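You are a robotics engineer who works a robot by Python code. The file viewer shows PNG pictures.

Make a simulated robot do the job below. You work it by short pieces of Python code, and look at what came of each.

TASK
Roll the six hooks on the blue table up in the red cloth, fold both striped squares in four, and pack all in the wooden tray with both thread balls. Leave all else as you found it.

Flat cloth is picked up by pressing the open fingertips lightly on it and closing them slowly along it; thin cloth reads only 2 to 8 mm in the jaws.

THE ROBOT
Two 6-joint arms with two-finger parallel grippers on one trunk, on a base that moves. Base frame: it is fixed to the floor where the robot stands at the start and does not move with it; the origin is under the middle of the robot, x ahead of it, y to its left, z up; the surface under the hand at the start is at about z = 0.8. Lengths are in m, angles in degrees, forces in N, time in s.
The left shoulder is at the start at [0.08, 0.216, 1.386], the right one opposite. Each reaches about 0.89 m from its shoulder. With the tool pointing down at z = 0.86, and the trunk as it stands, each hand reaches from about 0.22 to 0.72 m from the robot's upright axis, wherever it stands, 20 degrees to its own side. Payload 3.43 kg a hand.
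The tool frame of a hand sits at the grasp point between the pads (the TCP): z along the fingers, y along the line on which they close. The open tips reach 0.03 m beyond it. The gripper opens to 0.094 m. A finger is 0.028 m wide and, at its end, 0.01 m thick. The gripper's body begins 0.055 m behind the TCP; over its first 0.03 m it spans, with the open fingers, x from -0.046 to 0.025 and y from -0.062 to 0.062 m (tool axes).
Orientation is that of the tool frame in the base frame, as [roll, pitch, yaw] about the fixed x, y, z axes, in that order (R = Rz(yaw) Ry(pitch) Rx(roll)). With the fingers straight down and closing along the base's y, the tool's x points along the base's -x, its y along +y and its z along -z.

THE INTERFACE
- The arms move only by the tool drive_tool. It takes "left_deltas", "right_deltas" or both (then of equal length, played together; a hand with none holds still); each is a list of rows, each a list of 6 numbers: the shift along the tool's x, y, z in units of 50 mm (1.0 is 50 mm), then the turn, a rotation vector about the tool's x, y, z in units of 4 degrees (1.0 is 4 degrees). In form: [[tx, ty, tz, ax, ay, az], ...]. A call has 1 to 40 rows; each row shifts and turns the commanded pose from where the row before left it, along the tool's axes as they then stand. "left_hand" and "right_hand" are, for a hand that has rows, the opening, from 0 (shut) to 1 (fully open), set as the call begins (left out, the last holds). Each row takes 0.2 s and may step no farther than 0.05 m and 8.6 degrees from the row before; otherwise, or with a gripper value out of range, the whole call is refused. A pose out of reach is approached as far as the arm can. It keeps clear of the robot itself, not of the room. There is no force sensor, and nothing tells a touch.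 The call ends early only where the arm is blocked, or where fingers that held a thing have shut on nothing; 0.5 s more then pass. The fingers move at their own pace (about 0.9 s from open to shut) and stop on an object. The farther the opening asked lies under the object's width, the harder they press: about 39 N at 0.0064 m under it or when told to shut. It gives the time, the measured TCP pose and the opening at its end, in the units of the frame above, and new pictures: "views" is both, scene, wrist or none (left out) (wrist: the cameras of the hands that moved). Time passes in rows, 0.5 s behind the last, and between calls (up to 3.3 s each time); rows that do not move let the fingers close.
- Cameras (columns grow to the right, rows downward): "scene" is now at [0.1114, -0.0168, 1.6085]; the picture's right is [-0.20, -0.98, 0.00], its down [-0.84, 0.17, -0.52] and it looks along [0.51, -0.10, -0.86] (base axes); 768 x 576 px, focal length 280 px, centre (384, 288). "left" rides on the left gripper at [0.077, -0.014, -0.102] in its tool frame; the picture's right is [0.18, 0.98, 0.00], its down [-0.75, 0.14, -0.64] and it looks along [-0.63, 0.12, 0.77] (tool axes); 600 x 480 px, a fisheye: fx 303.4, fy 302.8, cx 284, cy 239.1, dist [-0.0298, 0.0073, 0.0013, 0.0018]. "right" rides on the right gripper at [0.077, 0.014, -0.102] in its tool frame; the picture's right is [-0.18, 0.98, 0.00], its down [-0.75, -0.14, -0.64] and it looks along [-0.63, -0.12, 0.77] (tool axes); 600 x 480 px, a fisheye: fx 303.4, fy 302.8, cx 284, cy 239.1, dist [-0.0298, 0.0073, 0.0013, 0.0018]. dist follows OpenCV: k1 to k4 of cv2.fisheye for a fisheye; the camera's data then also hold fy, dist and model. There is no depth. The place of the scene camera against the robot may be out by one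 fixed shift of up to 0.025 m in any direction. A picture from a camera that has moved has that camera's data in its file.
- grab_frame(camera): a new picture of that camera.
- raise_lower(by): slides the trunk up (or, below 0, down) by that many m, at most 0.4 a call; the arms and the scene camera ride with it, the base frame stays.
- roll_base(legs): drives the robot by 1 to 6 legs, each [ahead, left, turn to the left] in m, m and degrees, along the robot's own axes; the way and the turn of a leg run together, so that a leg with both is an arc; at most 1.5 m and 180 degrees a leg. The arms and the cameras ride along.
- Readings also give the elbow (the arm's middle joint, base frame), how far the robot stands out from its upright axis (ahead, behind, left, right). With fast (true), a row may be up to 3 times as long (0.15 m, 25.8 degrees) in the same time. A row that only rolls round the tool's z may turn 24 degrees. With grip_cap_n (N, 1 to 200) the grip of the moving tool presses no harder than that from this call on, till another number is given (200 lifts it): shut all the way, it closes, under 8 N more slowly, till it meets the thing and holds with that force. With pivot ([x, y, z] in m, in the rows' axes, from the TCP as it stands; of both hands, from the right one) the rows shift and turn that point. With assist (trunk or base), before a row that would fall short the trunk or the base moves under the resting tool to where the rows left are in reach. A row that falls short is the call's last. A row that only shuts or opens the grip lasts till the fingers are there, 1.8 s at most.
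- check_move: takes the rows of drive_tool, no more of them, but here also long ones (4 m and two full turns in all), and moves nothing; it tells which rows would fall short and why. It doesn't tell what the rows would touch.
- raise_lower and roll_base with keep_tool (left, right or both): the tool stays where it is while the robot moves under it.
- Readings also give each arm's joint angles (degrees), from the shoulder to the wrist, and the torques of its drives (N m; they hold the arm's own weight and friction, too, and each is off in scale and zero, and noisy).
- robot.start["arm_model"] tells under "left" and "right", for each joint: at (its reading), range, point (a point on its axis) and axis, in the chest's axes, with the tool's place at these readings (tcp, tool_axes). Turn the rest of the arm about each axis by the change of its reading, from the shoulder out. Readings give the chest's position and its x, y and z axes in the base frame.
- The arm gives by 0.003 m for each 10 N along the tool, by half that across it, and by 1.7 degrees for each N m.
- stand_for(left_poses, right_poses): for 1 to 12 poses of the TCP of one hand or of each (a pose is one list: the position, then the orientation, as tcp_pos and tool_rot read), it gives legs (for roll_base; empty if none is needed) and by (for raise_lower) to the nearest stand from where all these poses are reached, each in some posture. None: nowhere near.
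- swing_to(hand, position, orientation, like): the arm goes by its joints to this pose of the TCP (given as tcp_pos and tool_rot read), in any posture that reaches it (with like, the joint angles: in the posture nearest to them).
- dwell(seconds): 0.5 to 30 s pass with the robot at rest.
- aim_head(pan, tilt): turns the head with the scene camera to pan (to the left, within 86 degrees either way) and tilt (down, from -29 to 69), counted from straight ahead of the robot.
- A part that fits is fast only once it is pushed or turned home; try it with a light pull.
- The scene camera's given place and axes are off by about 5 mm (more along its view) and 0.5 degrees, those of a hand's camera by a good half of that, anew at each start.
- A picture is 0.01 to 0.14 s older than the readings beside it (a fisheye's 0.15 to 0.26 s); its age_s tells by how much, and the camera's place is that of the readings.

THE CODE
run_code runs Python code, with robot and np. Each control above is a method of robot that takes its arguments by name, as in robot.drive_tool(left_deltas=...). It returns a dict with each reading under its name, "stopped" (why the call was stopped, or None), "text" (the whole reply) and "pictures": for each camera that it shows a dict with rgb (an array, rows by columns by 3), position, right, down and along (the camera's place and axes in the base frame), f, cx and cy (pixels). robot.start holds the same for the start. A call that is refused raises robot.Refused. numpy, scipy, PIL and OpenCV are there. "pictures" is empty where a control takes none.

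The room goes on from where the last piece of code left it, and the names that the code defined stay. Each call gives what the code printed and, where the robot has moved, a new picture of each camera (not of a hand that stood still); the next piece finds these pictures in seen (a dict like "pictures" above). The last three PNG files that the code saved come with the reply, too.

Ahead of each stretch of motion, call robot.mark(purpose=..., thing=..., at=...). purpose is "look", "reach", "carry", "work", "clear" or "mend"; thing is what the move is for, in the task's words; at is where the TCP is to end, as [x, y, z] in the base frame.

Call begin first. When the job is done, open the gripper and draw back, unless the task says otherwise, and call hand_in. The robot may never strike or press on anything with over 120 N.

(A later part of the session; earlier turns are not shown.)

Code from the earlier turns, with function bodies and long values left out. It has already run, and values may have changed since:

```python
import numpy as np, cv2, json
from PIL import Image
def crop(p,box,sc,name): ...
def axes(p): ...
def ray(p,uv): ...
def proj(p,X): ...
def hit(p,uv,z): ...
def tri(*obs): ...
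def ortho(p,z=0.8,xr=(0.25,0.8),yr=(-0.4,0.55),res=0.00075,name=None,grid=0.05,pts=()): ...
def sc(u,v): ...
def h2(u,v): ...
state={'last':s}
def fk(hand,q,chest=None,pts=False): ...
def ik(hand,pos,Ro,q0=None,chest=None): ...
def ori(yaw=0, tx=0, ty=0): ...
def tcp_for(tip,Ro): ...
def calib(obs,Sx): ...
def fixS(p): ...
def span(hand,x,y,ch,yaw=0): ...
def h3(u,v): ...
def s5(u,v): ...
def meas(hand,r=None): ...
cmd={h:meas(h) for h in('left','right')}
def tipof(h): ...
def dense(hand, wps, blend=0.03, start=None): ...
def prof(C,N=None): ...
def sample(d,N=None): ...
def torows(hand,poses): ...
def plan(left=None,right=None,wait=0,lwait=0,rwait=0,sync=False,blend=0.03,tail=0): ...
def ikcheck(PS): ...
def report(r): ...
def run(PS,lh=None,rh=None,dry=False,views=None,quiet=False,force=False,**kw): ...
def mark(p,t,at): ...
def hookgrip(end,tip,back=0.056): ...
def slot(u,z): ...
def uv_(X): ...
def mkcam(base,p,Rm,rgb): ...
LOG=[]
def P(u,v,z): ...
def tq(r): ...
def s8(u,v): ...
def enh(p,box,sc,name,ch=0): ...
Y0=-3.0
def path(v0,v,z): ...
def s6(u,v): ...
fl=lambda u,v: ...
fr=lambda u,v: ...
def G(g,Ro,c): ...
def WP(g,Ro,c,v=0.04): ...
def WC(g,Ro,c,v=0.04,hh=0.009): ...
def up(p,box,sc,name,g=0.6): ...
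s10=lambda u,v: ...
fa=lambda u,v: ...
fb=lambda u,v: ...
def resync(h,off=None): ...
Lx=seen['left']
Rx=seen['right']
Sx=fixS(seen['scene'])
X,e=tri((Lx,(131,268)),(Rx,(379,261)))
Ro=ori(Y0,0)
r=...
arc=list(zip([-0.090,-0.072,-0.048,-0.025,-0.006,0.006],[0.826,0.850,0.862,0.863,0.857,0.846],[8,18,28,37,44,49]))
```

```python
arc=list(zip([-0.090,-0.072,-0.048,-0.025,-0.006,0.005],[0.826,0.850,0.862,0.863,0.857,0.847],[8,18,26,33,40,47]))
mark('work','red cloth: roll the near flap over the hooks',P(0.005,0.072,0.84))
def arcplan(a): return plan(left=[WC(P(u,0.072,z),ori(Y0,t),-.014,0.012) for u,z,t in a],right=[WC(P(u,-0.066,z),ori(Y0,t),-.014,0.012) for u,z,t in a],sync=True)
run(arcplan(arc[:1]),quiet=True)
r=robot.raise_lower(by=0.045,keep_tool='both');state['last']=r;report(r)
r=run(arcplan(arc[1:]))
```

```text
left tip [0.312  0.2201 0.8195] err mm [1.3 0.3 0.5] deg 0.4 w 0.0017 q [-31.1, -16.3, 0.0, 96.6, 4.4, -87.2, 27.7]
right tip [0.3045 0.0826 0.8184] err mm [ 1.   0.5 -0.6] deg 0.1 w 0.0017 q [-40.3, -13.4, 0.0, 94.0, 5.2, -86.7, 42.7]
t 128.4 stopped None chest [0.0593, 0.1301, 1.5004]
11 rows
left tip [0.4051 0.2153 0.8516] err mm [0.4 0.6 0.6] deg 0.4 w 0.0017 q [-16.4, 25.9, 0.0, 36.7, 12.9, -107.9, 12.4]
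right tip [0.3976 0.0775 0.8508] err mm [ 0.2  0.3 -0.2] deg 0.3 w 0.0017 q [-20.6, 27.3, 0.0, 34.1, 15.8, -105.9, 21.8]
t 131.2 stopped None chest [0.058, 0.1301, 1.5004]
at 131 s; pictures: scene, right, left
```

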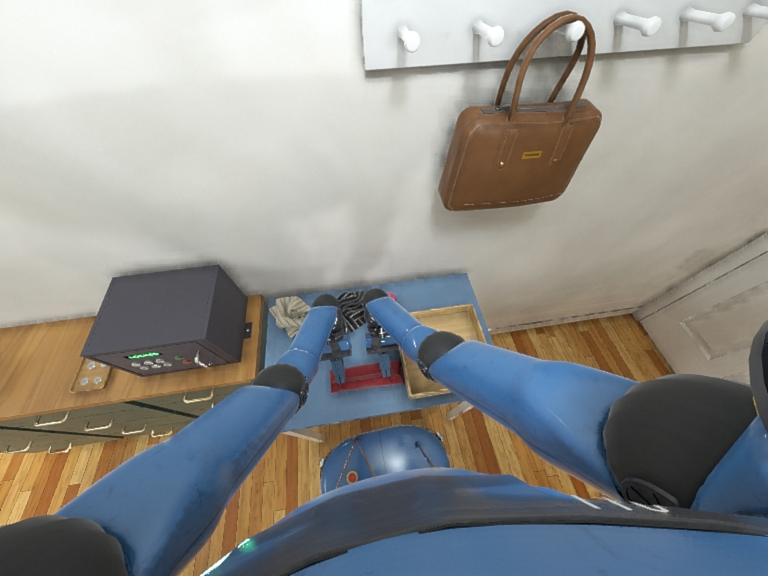

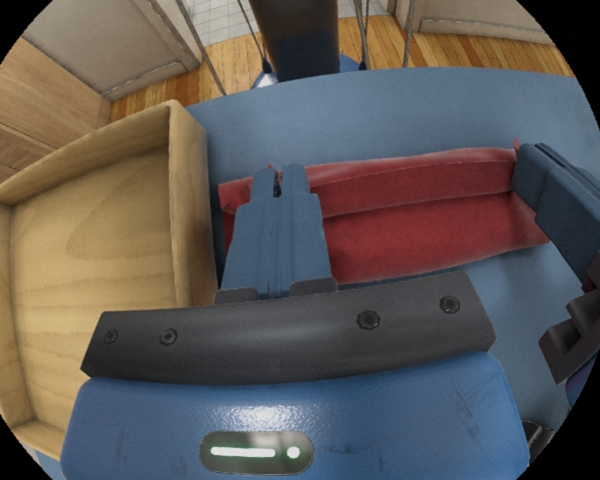

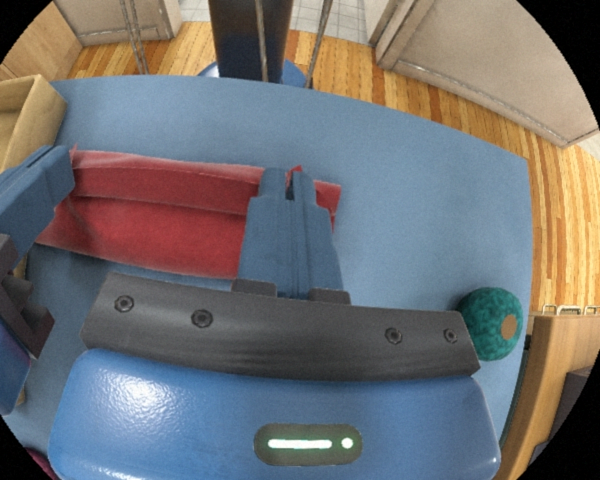

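```python
LOG.append(dict(seen));Lx=seen['left'];Rx=seen['right'];Sx=fixS(seen['scene'])
crop(Lx,(20,130,360,300),4,'a.png');crop(Rx,(200,120,560,300),3.8,'b.png');crop(Sx,(310,345,420,415),10,'c.png')
for n,uv,z in[('near',(150,156),0.815),('hem',(150,168),0.848),('apex',(150,200),0.835),('far',(150,266),0.815),('nearL',(340,186),0.815)]: print(n,uv_(hit(Lx,uv,z)))
for n,uv,z in[('near',(400,157),0.815),('hem',(400,170),0.848),('apex',(400,205),0.835),('far',(400,276),0.815),('nearR',(219,185),0.815)]: print(n,uv_(hit(Rx,uv,z)))
```

```text
near [-0.0329 -0.0187  0.815 ]
hem [-0.0142 -0.0016  0.848 ]
apex [ 0.001  -0.0022  0.835 ]
far [ 0.0388 -0.0017  0.815 ]
nearL [-0.0318  0.1103  0.815 ]
near [-0.0346  0.0067  0.815 ]
hem [-0.0154 -0.0044  0.848 ]
apex [ 0.0006 -0.0049  0.835 ]
far [ 0.0399 -0.0066  0.815 ]
nearR [-0.0339 -0.114   0.815 ]
at 131 s; pictures: a.png, b.png, c.png
```

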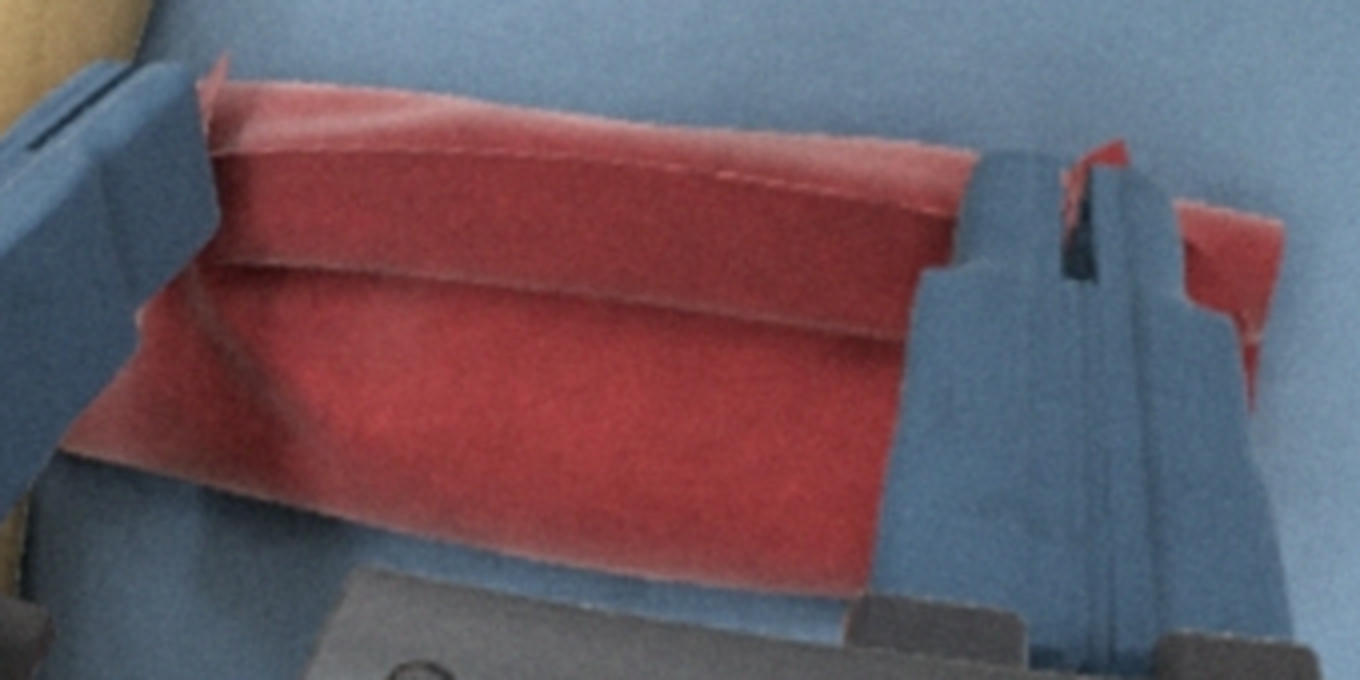

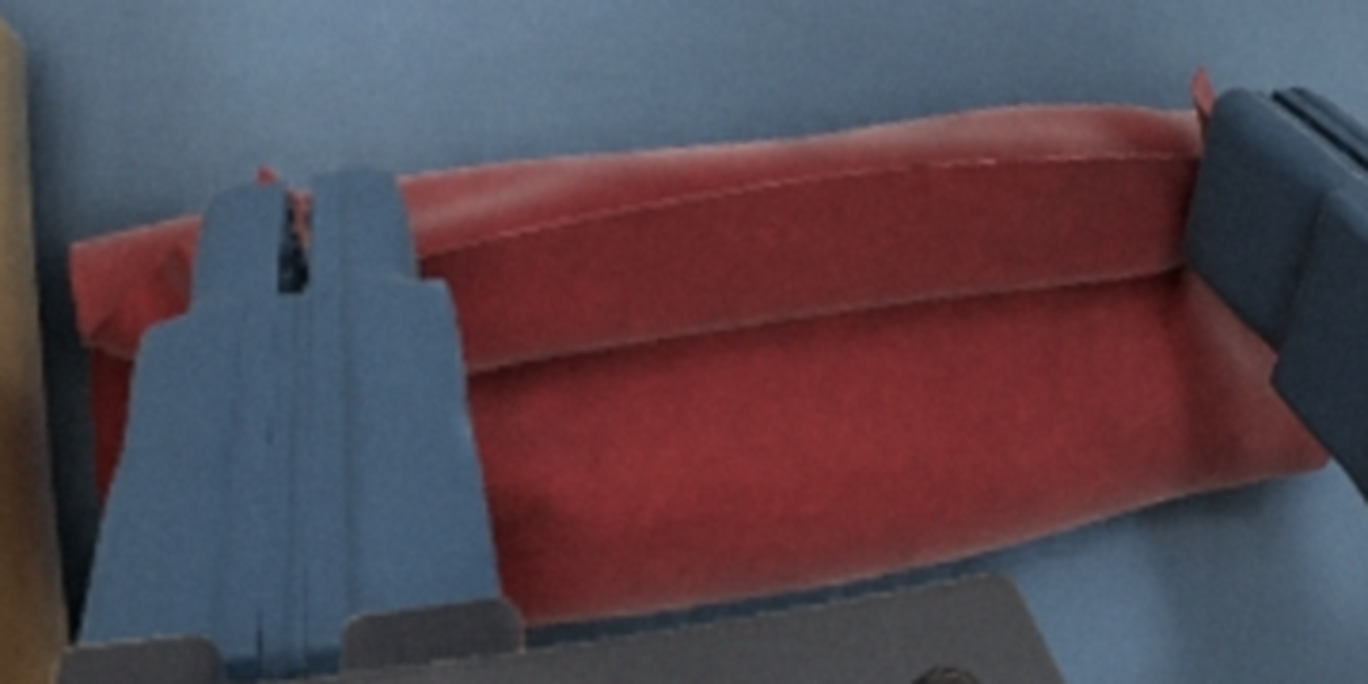

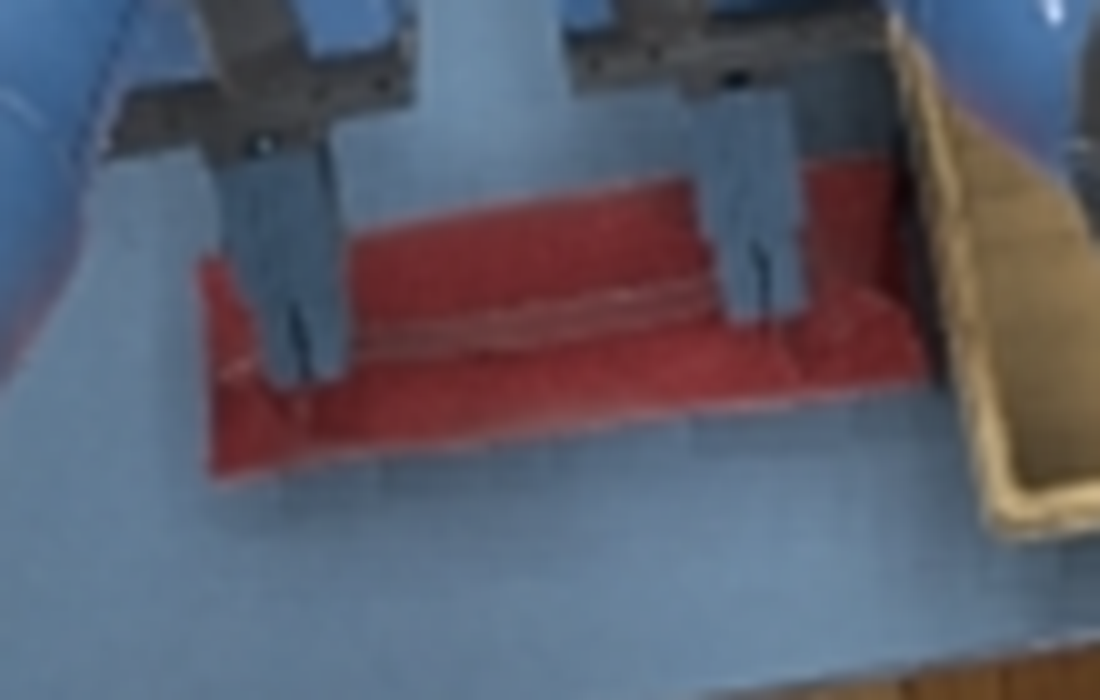

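```python
mark('work','red cloth: lay the outer flap down',P(0.04,0.072,0.85))
def arcplan(a,**k): return plan(left=[WC(P(u,0.072,z),ori(Y0,t),-.014,v) for u,z,t,v in a],right=[WC(P(u,-0.066,z),ori(Y0,t),-.014,v) for u,z,t,v in a],sync=True,**k)
run(arcplan([(0.012,0.844,48,0.005)]),quiet=True)
r=run(arcplan([(0.022,0.844,45,0.003),(0.045,0.856,34,0.012)],wait=1,blend=0.003),lh=0.012,rh=0.012)
```

```text
8 rows
left tip [0.4458 0.2133 0.8564] err mm [ 1.8  0.6 -0. ] deg 0.4 w 0.0118 q [-16.8, 20.8, 0.0, 52.9, 9.9, -106.6, 14.0]
right tip [0.4382 0.0753 0.8556] err mm [ 1.5  0.4 -0.8] deg 0.3 w 0.0118 q [-20.5, 21.3, 0.0, 52.0, 11.8, -105.5, 23.5]
t 134.9 stopped None chest [0.0604, 0.1302, 1.5011]
at 135 s; pictures: scene, right, left
```

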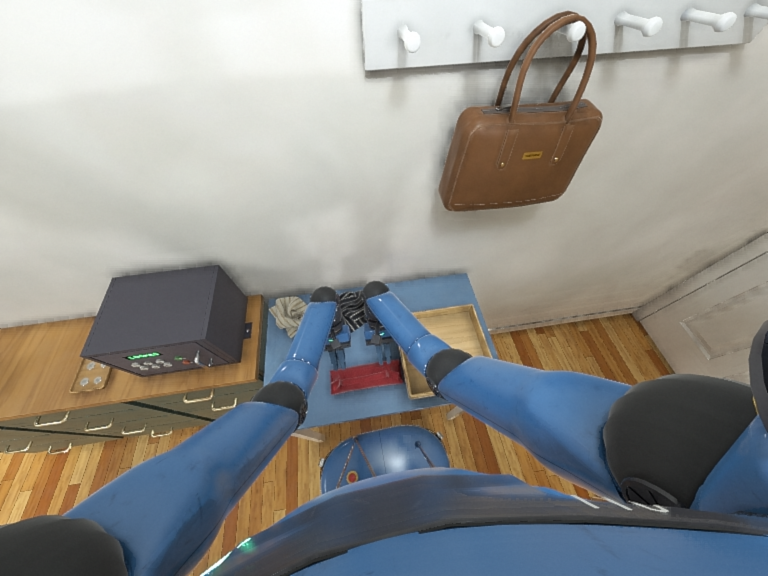

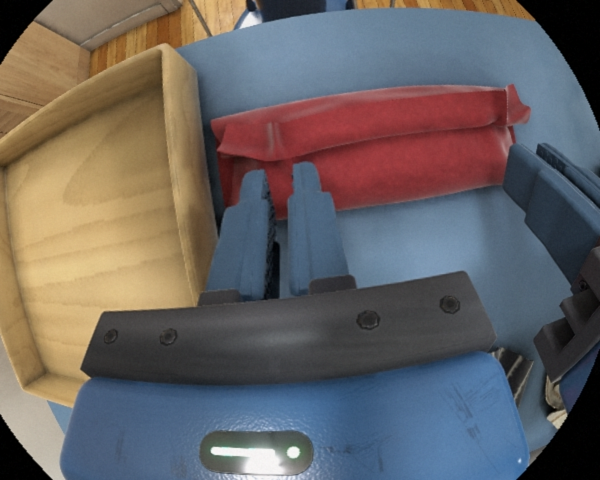

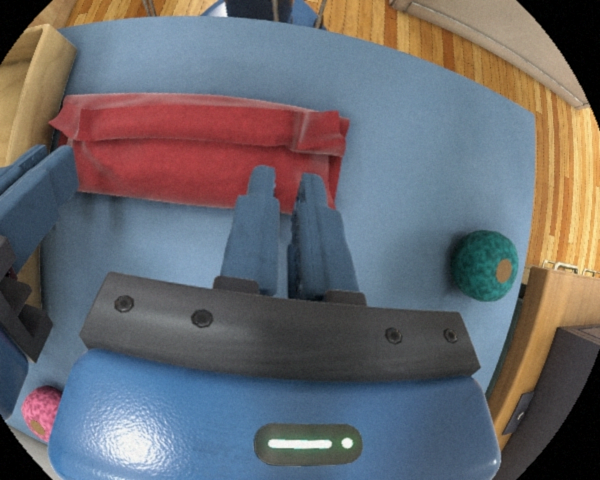

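```python
LOG.append(dict(seen));Lx=seen['left'];Rx=seen['right'];Sx=fixS(seen['scene'])
crop(Lx,(30,70,370,230),4,'a.png');crop(Rx,(190,65,550,235),3.8,'b.png');crop(Sx,(315,350,415,405),12,'c.png')
```

```text
at 135 s; pictures: a.png, b.png, c.png
```

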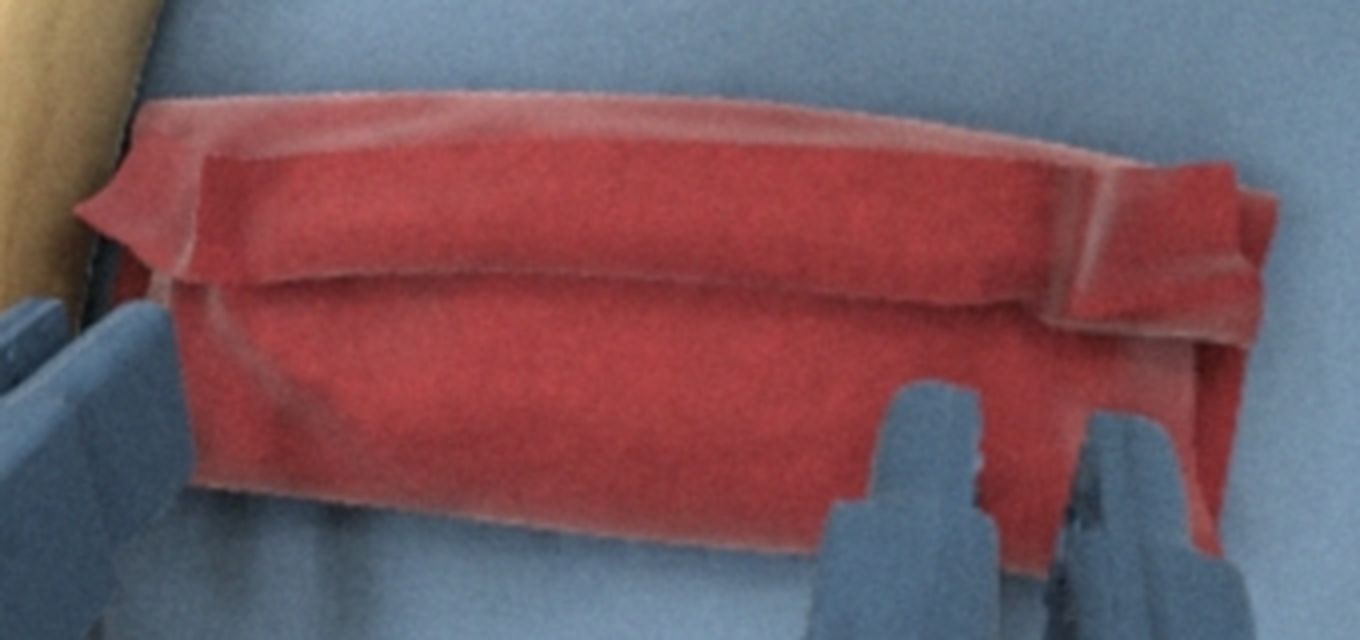

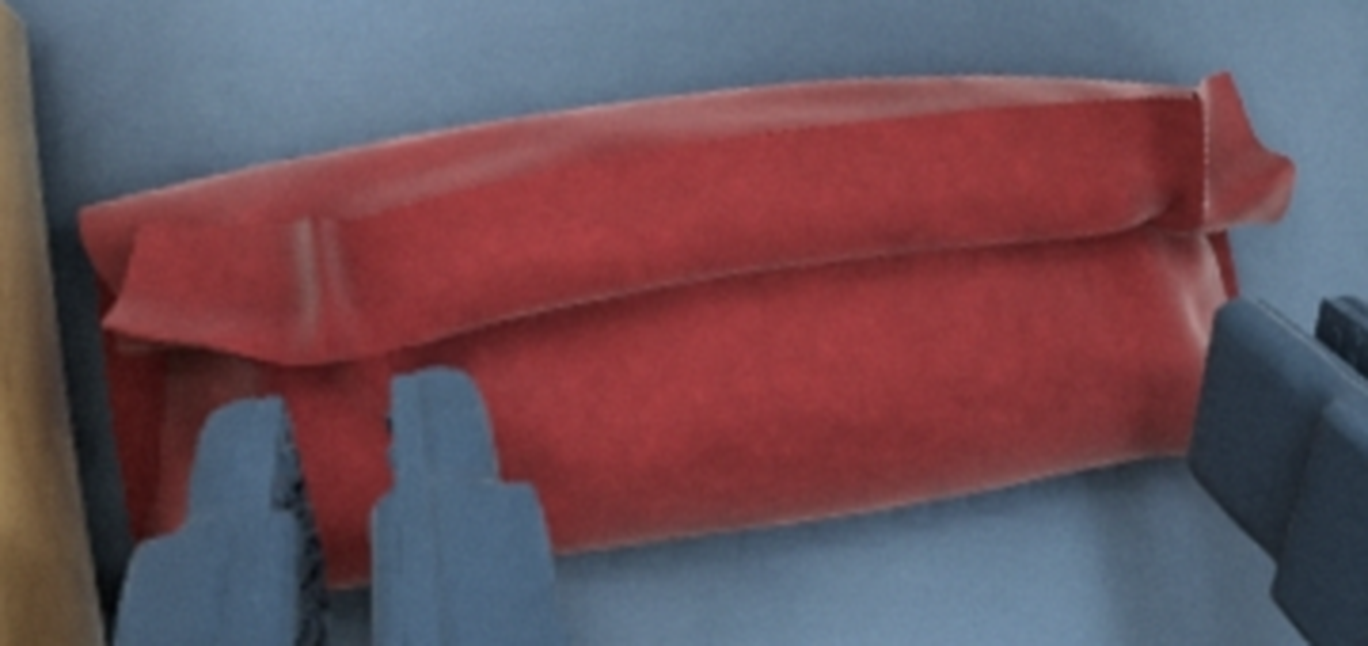

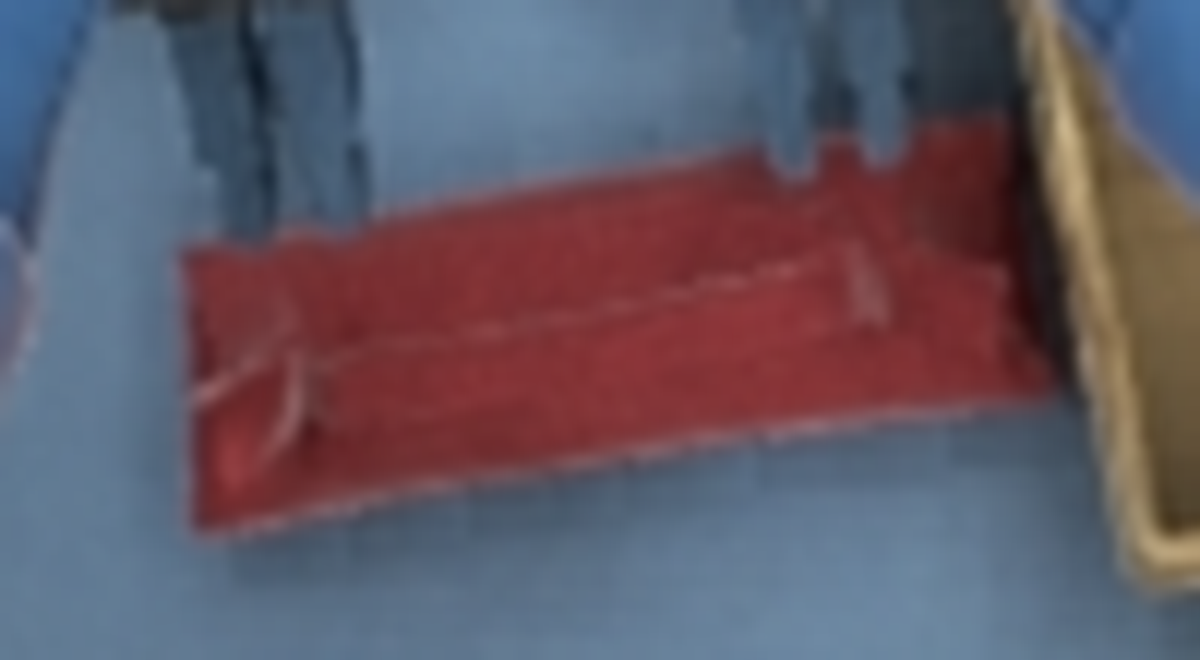

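```python
fa=lambda u,v:(30+u/4-.375,70+v/4-.375);fb=lambda u,v:(190+u/3.8-.37,65+v/3.8-.37)
def curvetri(pA,ptsA,pB,curveB,zr=(0.80,0.87)):
    cb=np.array(curveB,float);t=np.linspace(0,len(cb)-1,600);cb=np.stack([np.interp(t,np.arange(len(cb)),cb[:,k]) for k in(0,1)],1)
    out=[]
    for uv in ptsA:
        zs=np.arange(*zr,0.0005);X=np.array([hit(pA,uv,z) for z in zs]);d=np.linalg.norm(proj(pB,X)[:,None]-cb[None],axis=2).min(1)
        out.append((X[d.argmin()],d.min()))
    return out
for n,a,b in[('R ridge hem',(205,155),(318,220)),('R ridge apex',(188,280),(318,362)),('L ridge hem',(1110,167),(1203,85)),('L ridge apex',(1070,318),(1205,225)),('L corner',(1232,163),(1226,72)),('R corner',(140,105),(80,212)),('R fold corner',(76,210),(104,325))]:
    X,e=tri((Lx,fa(*a)),(Rx,fb(*b)));print(n,uv_(X),np.round(e,4))
fs=lambda u,v:(315+u/12-.46,350+v/12-.46)
for n,a,c in[('apex',[(300,280),(550,270),(800,290),(950,303)],[(320,362),(480,333),(650,297),(800,268)]),('near',[(300,95),(600,93),(900,120)],[(200,533),(400,492),(600,457),(800,428),(1050,400)]),('far',[(300,492),(550,525),(800,550)],[(330,232),(500,192),(750,148)])]:
    print(n,[(uv_(X),round(d,2)) for X,d in curvetri(Lx,[fa(*q) for q in a],Sx,[fs(*q) for q in c])])
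for z in(0.832,0.838): print('hem',z,[uv_(hit(Lx,fa(*q),z)) for q in[(300,152),(550,138),(800,146),(1000,158)]])
```

```text
R ridge hem [-0.01   -0.0677  0.8418] [0.0018 0.0018]
R ridge apex [ 0.0098 -0.0723  0.8314] [0.0017 0.0017]
L ridge hem [-0.0176  0.0779  0.8542] [0.0024 0.0024]
L ridge apex [0.0036 0.0767 0.8463] [0.0016 0.0016]
L corner [-0.0273  0.0974  0.8387] [0.0017 0.0017]
R corner [-0.0315 -0.116   0.8088] [0.0022 0.0022]
R fold corner [-0.0033 -0.1068  0.83  ] [0.0018 0.0018]
apex [(array([ 0.0083, -0.0556,  0.8185]), np.float64(1.93)), (array([ 0.0026, -0.0081,  0.815 ]), np.float64(0.03)), (array([0.0007, 0.035 , 0.8135]), np.float64(0.03)), (array([-0.0004,  0.0597,  0.8155]), np.float64(0.03))]
near [(array([-0.0334, -0.0787,  0.8   ]), np.float64(0.48)), (array([-0.034 , -0.0105,  0.8045]), np.float64(0.02)), (array([-0.0345,  0.045 ,  0.8055]), np.float64(0.02))]
far [(array([ 0.0453, -0.0468,  0.8195]), np.float64(2.72)), (array([ 0.0454, -0.0046,  0.8   ]), np.float64(1.04)), (array([0.0432, 0.0411, 0.8   ]), np.float64(0.98))]
hem 0.832 [array([-0.0116, -0.0536,  0.832 ]), array([-0.0157, -0.0071,  0.832 ]), array([-0.0182,  0.0331,  0.832 ]), array([-0.0211,  0.0634,  0.832 ])]
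hem 0.838 [array([-0.0098, -0.0497,  0.838 ]), array([-0.0138, -0.0048,  0.838 ]), array([-0.0163,  0.0341,  0.838 ]), array([-0.019 ,  0.0634,  0.838 ])]
at 135 s; pictures: none, as the robot has not moved
```

```python
YL=-93.0;YR=87.0
mark('mend','red cloth: take the turned-back hem',P(-0.01,0.062,0.852))
PS=plan(left=[(P(0.03,0.08,0.875),ori(-30,15)),(P(-0.005,0.072,0.872),ori(-80,0)),(P(-0.012,0.063,0.854),ori(YL,0),0.015)],
        right=[(P(0.03,-0.072,0.875),ori(24,15)),(P(0.0,-0.066,0.872),ori(74,0)),(P(-0.005,-0.058,0.85),ori(YR,0),0.015)],sync=True,blend=0.012)
run(PS,dry=True)
r=run(PS,lh=0.03,rh=0.03)
```

```text
14 rows every row is in reach
14 rows
left tip [0.404  0.2065 0.8541] err mm [0.7 0.6 0.1] deg 0.2 w 0.0297 q [-27.6, -8.5, 0.0, 96.5, 0.3, -88.0, -65.4]
right tip [0.4045 0.0846 0.8492] err mm [ 0.7 -0.2 -0.8] deg 0.1 w 0.0297 q [-32.7, -5.9, 0.0, 93.0, 0.0, -87.2, -54.3]
t 138.2 stopped None chest [0.0595, 0.1301, 1.5011]
at 138 s; pictures: scene, right, left
```

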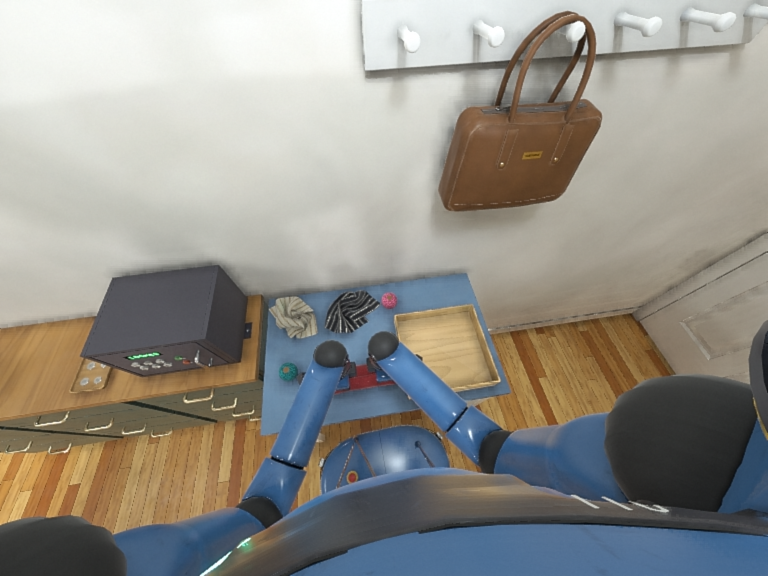

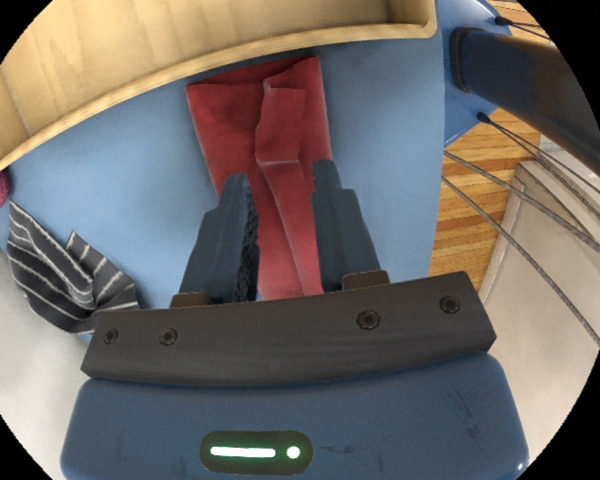

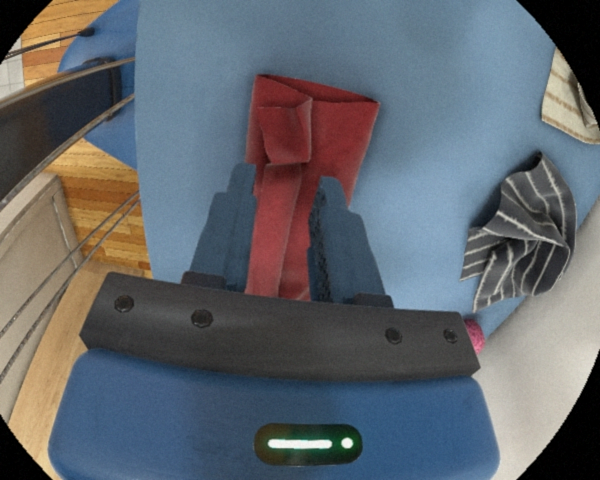

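```python
LOG.append(dict(seen));Lp,Rp=Lx,Rx;Lx=seen['left'];Rx=seen['right']
def gcrop(p,box,sc,name,g=0.7):
    a=(p['rgb'][box[1]:box[3],box[0]:box[2]]/255.)**g*255
    Image.fromarray(a.astype(np.uint8)).resize((int(a.shape[1]*sc),int(a.shape[0]*sc)),Image.LANCZOS).save(name)
gcrop(Lx,(220,60,400,310),4.5,'a.png');gcrop(Rx,(170,45,350,305),4.5,'b.png')
```

```text
at 138 s; pictures: a.png, b.png
```

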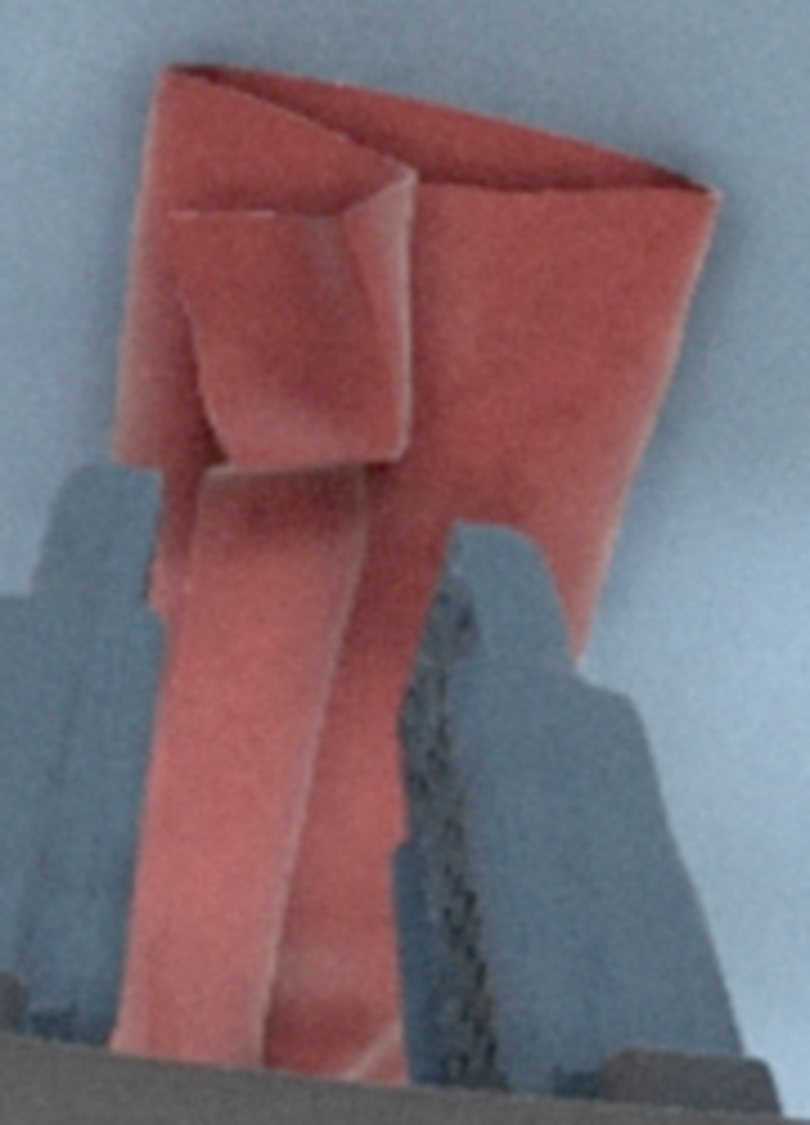

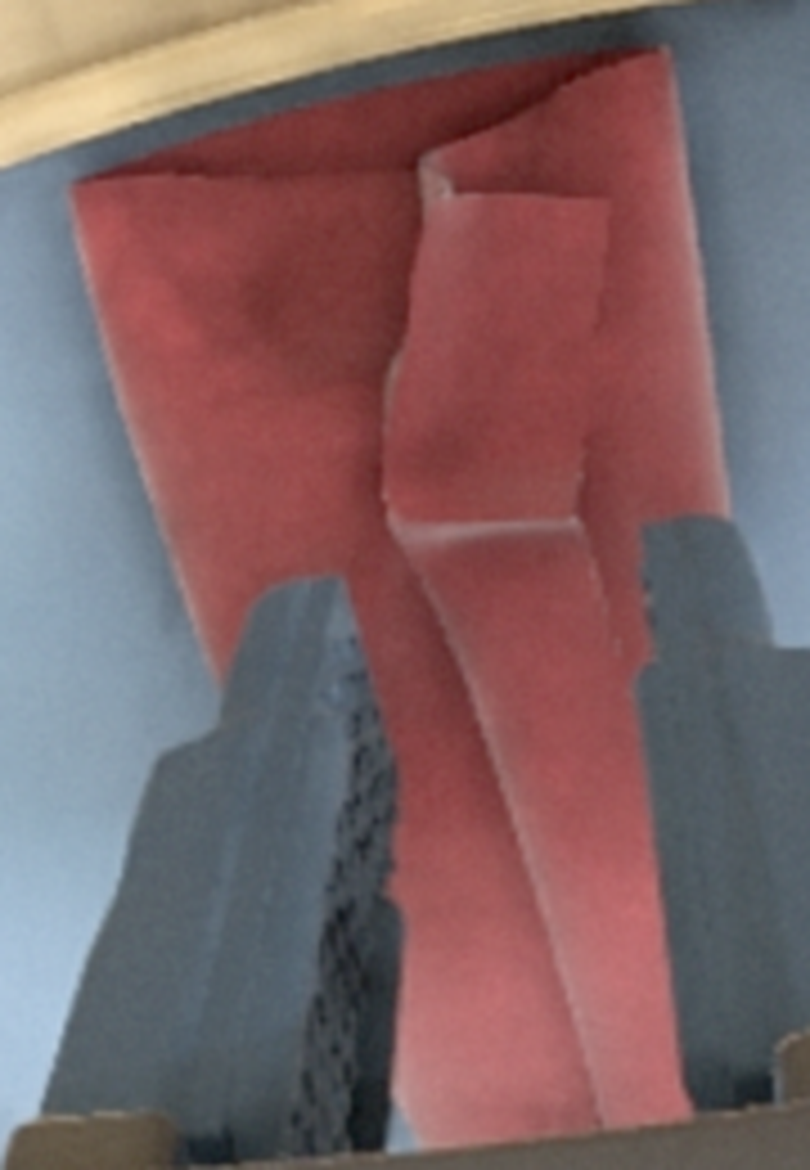

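```python
ga=lambda u,v:(220+u/4.5-.39,60+v/4.5-.39);gb=lambda u,v:(170+u/4.5-.39,45+v/4.5-.39)
for n,p1,a,p2,b in[('L ridge hem',Lp,fa(1108,167),Lx,ga(230,463)),('L ridge apex',Lp,fa(1072,318),Lx,ga(402,458)),('L corner',Lp,fa(1232,163),Lx,ga(168,214)),('L near fold',Lp,fa(1278,200),Lx,ga(165,67)),('L far fold',Lp,fa(1220,553),Lx,ga(718,192)),('L apex end',Lp,fa(1255,345),Lx,ga(413,175)),
  ('R ridge hem',Rp,fb(318,220),Rx,gb(577,520)),('R ridge apex',Rp,fb(318,362),Rx,gb(392,522)),('R corner',Rp,fb(142,226),Rx,gb(610,200)),('R near fold',Rp,fb(80,212),Rx,gb(667,48)),('R apex end',Rp,fb(104,325),Rx,gb(422,157))]:
    X,e=tri((p1,a),(p2,b));print(n,uv_(X),np.round(e,4))
print('apex L',[(uv_(X),round(d,2)) for X,d in curvetri(Lp,[fa(*q) for q in[(300,280),(550,270),(800,290),(950,303)]],Lx,[ga(*q) for q in[(365,480),(358,580),(325,710),(290,880),(265,1060)]])])
print('hem L',[(uv_(X),round(d,2)) for X,d in curvetri(Lp,[fa(*q) for q in[(550,138),(800,146),(1000,158)]],Lx,[ga(*q) for q in[(205,475),(188,590),(160,700),(120,1000)]])])
print('apex R',[(uv_(X),round(d,2)) for X,d in curvetri(Rp,[fb(*q) for q in[(420,345),(560,305),(750,272)]],Rx,[gb(*q) for q in[(400,540),(450,630),(510,800),(570,990),(603,1125)]])])
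print('hem R',[(uv_(X),round(d,2)) for X,d in curvetri(Rp,[fb(*q) for q in[(400,207),(500,180),(600,152)]],Rx,[gb(*q) for q in[(580,525),(600,590),(615,660),(650,800)]])])
print('far side',uv_(hit(Rx,gb(72,187),0.806)),[uv_(hit(Lx,ga(*q),z)) for q,z in[((640,460),0.812),((582,660),0.815)]])
```

```text
L ridge hem [-0.0187  0.0771  0.8487] [0.002 0.002]
L ridge apex [0.0017 0.0765 0.838 ] [0.002 0.002]
L corner [-0.0308  0.0985  0.8284] [0.0016 0.0016]
L near fold [-0.0352  0.1125  0.8044] [0.0018 0.0018]
L far fold [0.0337 0.1113 0.816 ] [0.002 0.002]
L apex end [-0.003   0.1075  0.8228] [0.0018 0.0018]
R ridge hem [-0.0136 -0.0682  0.8372] [0.0003 0.0003]
R ridge apex [ 0.0082 -0.0715  0.8355] [0.0007 0.0007]
R corner [-0.0243 -0.1015  0.8195] [0.0002 0.0002]
R near fold [-0.0351 -0.1178  0.8049] [0.0002 0.0002]
R apex end [-0.0054 -0.1104  0.823 ] [0.0019 0.0019]
apex L [(array([ 0.0075, -0.0587,  0.8135]), np.float64(0.12)), (array([ 0.003 , -0.0072,  0.8175]), np.float64(0.09)), (array([0.0018, 0.0357, 0.8185]), np.float64(0.06)), (array([-0.0001,  0.0597,  0.817 ]), np.float64(0.04))]
hem L [(array([-0.0223, -0.0154,  0.811 ]), np.float64(0.09)), (array([-0.0224,  0.031 ,  0.8195]), np.float64(0.06)), (array([-0.0223,  0.0634,  0.8285]), np.float64(0.05))]
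apex R [(array([ 0.0071, -0.0566,  0.826 ]), np.float64(0.02)), (array([ 0.004 , -0.0335,  0.8265]), np.float64(0.1)), (array([ 0.0019, -0.0014,  0.8255]), np.float64(0.08))]
hem R [(array([-0.0148, -0.0559,  0.8315]), np.float64(0.13)), (array([-0.0157, -0.0397,  0.835 ]), np.float64(0.06)), (array([-0.0181, -0.0236,  0.8355]), np.float64(2.61))]
far side [ 0.0431 -0.1167  0.806 ] [array([0.0381, 0.0707, 0.812 ]), array([0.039 , 0.0374, 0.815 ])]
at 138 s; pictures: none, as the robot has not moved
```

```python
mark('mend','red cloth: take the turned-back hem',P(0.008,0.063,0.832))
r=run(plan(left=[(P(-0.013,0.063,0.8322),None,0.008),(P(0.007,0.063,0.8322),None,0.005)],right=[(P(-0.006,-0.058,0.8303),None,0.008),(P(0.013,-0.058,0.8303),None,0.005)],sync=True,blend=0.002));tq(r)
LOG.append({k:robot.grab_frame(camera=k)['pictures'][k] for k in('left','right')})
gcrop(LOG[-1]['left'],(190,60,400,310),4,'a.png');gcrop(LOG[-1]['right'],(170,45,380,305),4,'b.png')
```

```text
8 rows
left tip [0.4238 0.2056 0.8329] err mm [1.6 0.8 0.7] deg 0.4 w 0.0297 q [-26.0, -5.1, 0.0, 89.3, 0.3, -84.2, -66.8]
right tip [0.4223 0.0837 0.8295] err mm [ 0.5 -0.2 -0.8] deg 0.2 w 0.0297 q [-30.8, -2.9, 0.0, 86.4, 0.1, -83.6, -56.0]
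t 140.2 stopped None chest [0.0595, 0.1301, 1.5011]
torques [-0.5, 8.83, 0.35, 10.01, -0.07, 0.08, 0.08] [-1.61, 2.7, 1.09, 4.76, 0.02, 0.03, 0.0]
at 140 s; pictures: scene, right, left, a.png, b.png
```

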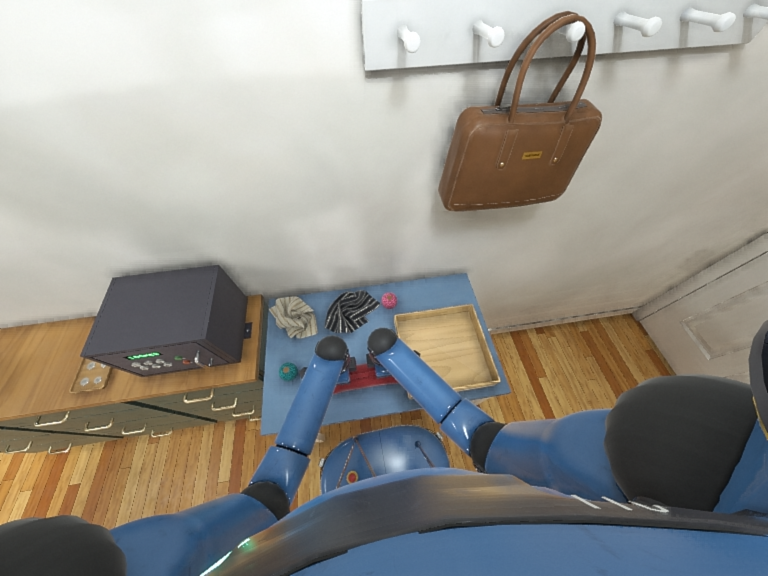

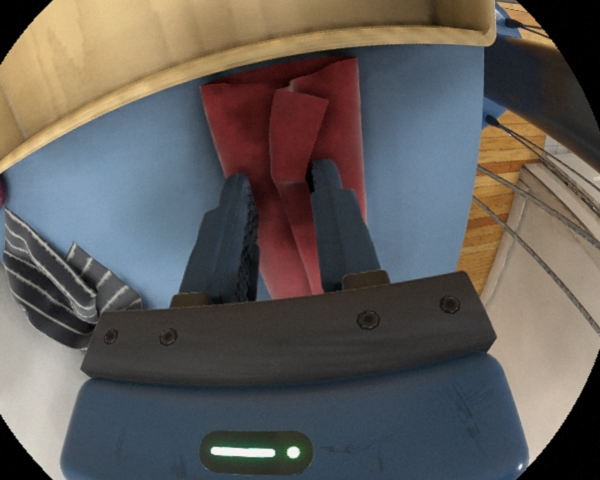

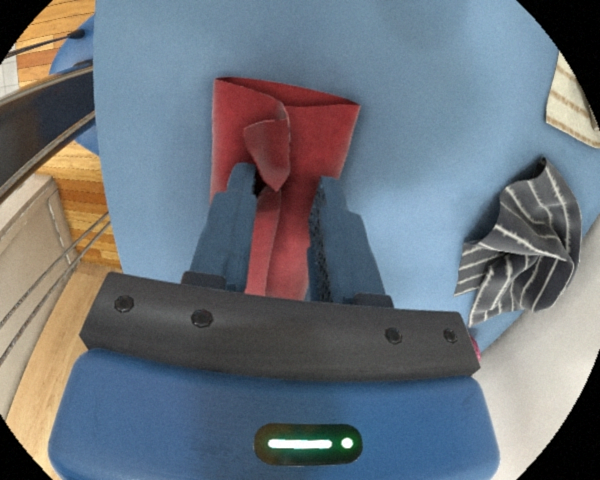

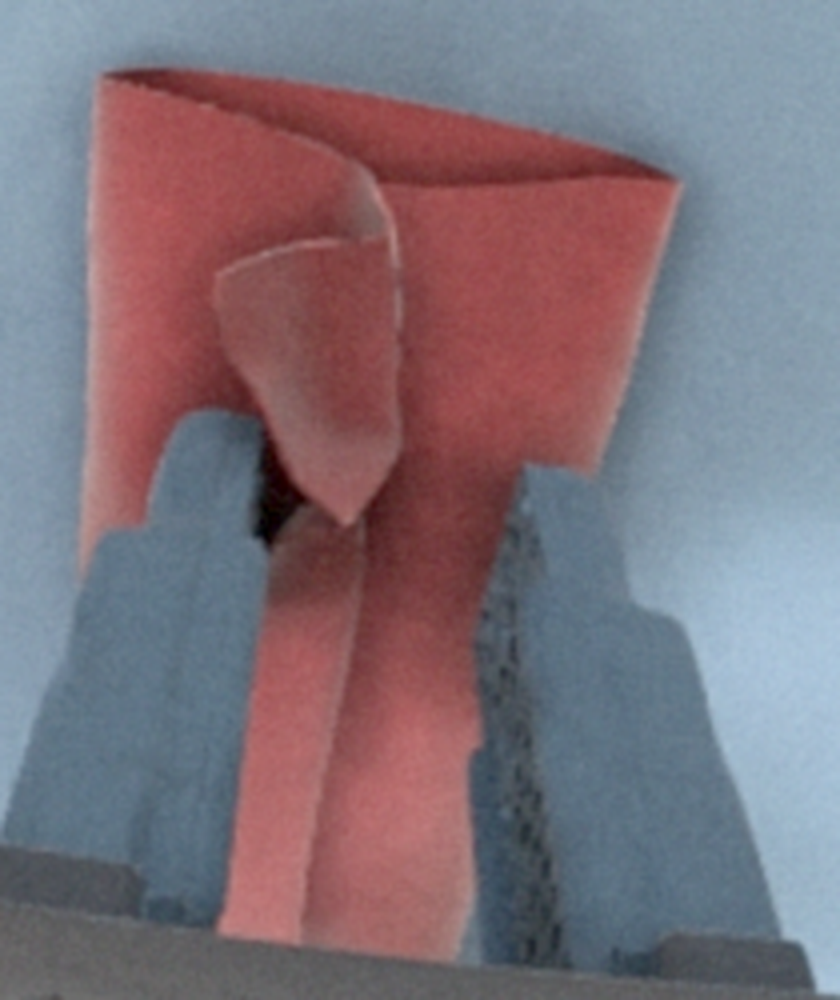

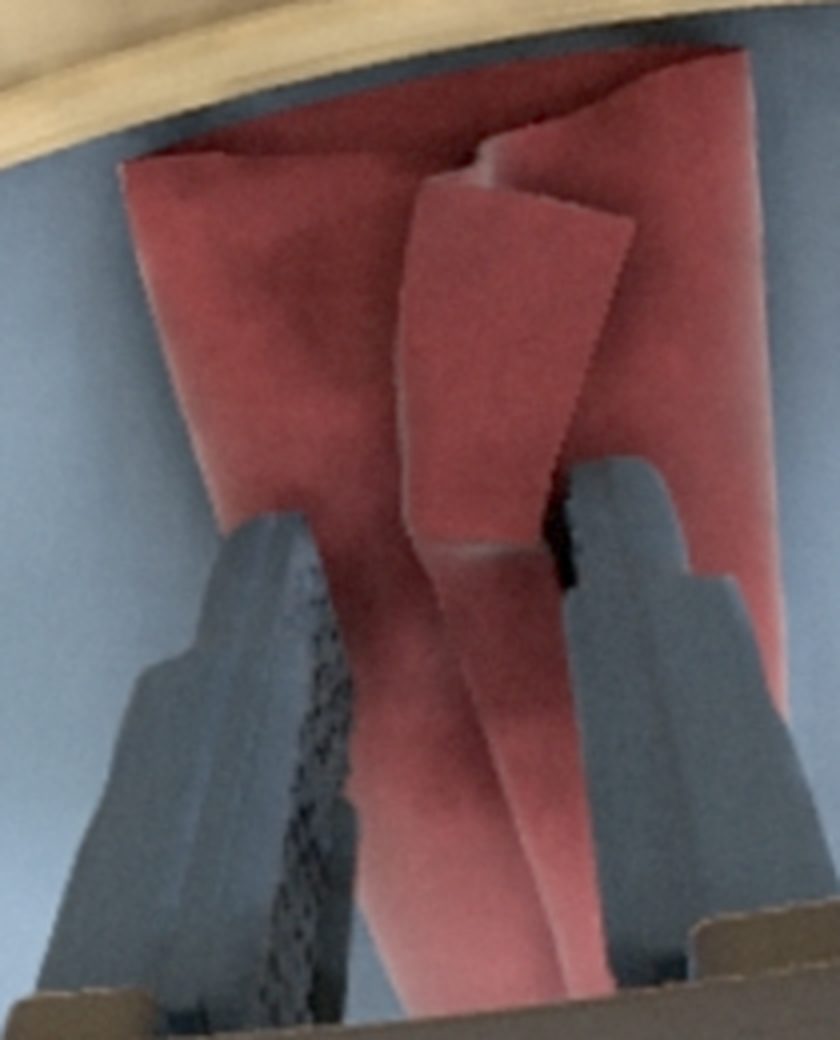

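```python
r=run(plan(left=[(P(0.004,0.063,0.833),None,0.003)],right=[(P(0.011,-0.058,0.8308),None,0.003)],sync=True,tail=4),lh=0,rh=0,grip_cap_n=10);tq(r)
```

```text
7 rows
left tip [0.4205 0.2055 0.8334] err mm [1.3 0.5 0.4] deg 0.4 w 0.0017 q [-26.3, -5.5, 0.0, 89.8, 0.3, -84.3, -66.6]
right tip [0.4208 0.084  0.8299] err mm [ 1.   0.  -0.9] deg 0.2 w 0.002 q [-31.0, -3.0, 0.0, 86.6, 0.1, -83.7, -55.8]
t 143.4 stopped None chest [0.0594, 0.1301, 1.5011]
torques [-0.16, 8.61, 0.3, 10.26, -0.04, 0.03, 0.02] [-1.71, 3.64, 1.16, 4.38, 0.04, 0.05, 0.01]
at 143 s; pictures: scene, right, left
```

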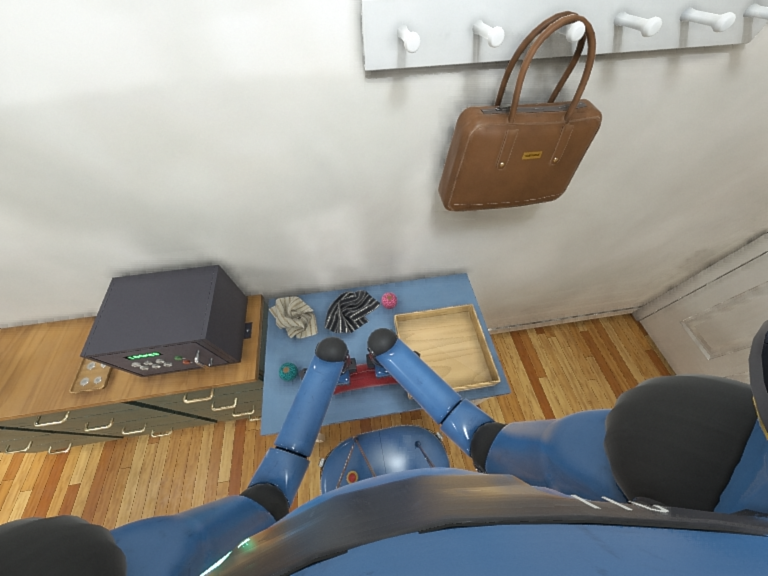

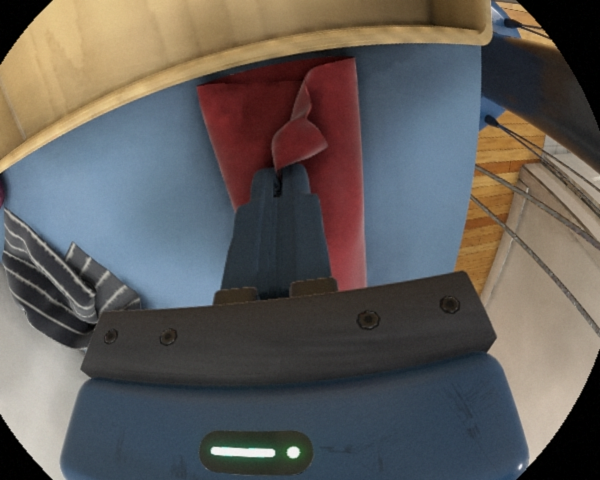

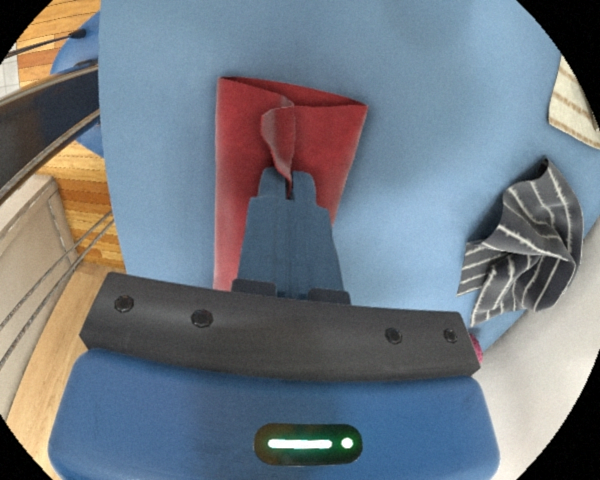

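```python
def redmask(p):
    a=cv2.GaussianBlur(p['rgb'],(0,0),0.8).astype(float);return (a[...,0]>1.25*a[...,2])&(a[...,0]>1.3*a[...,1])
def width(p,vs,z=0.812,ur=(-0.08,0.10)):
    m=redmask(p);out=[]
    for v in vs:
        us=np.arange(*ur,0.0005);uv=np.round(proj(p,np.array([P(u,v,z) for u in us]))).astype(int)
        ok=(uv[:,0]>=0)&(uv[:,0]<m.shape[1])&(uv[:,1]>=0)&(uv[:,1]<m.shape[0]);k=np.zeros(len(us),bool);k[ok]=m[uv[ok,1],uv[ok,0]]
        out.append((v,round(us[k].min(),4),round(us[k].max(),4)) if k.any() else (v,))
    return [tuple(float(x) for x in o) for o in out]
def look(*cams):
    d={k:robot.grab_frame(camera=k)['pictures'][k] for k in cams};LOG.append(d);return d
print('before',width(seen['left'],[0.1,0.075,0.05,0.02]),width(seen['right'],[-0.1,-0.075,-0.05,0.0]))
mark('work','red cloth: draw the roll tight',P(0.02,0.063,0.835))
r=run(plan(left=[(P(0.020,0.063,0.835),None,0.003)],right=[(P(0.025,-0.058,0.833),None,0.003)],sync=True));tq(r)
d=look('left','right','scene')
print('after',width(d['left'],[0.1,0.075,0.05,0.02]),width(d['right'],[-0.1,-0.075,-0.05,0.0]))
```

```text
before [(0.1, -0.0365, 0.04), (0.075, -0.034, 0.0405), (0.05, -0.0325, 0.0405), (0.02, -0.031, -0.0125)] [(-0.1, -0.0335, 0.046), (-0.075, -0.032, 0.0455), (-0.05, -0.0315, 0.0455), (0.0, -0.0305, -0.0065)]
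7 rows
left tip [0.4368 0.2051 0.835 ] err mm [1.6 0.9 0. ] deg 0.4 w 0.0017 q [-25.1, -3.3, 0.0, 87.8, 0.3, -84.6, -67.7]
right tip [0.4348 0.0834 0.8323] err mm [ 1.   0.1 -0.7] deg 0.3 w 0.002 q [-29.7, -1.3, 0.0, 85.2, 0.1, -84.0, -57.1]
t 145.1 stopped None chest [0.0596, 0.1301, 1.5011]
torques [-0.46, 8.61, 0.38, 10.33, -0.07, 0.04, 0.01] [-0.64, 3.3, 0.51, 4.61, 0.07, 0.11, -0.02]
after [(0.1, -0.0295, 0.0435), (0.075, -0.0265, 0.044), (0.05, -0.024, 0.008), (0.02, -0.022, 0.0035)] [(-0.1, -0.0255, 0.05), (-0.075, -0.025, 0.0495), (-0.05, -0.0245, 0.0495), (0.0, -0.022, 0.008)]
at 145 s; pictures: scene, right, left
```

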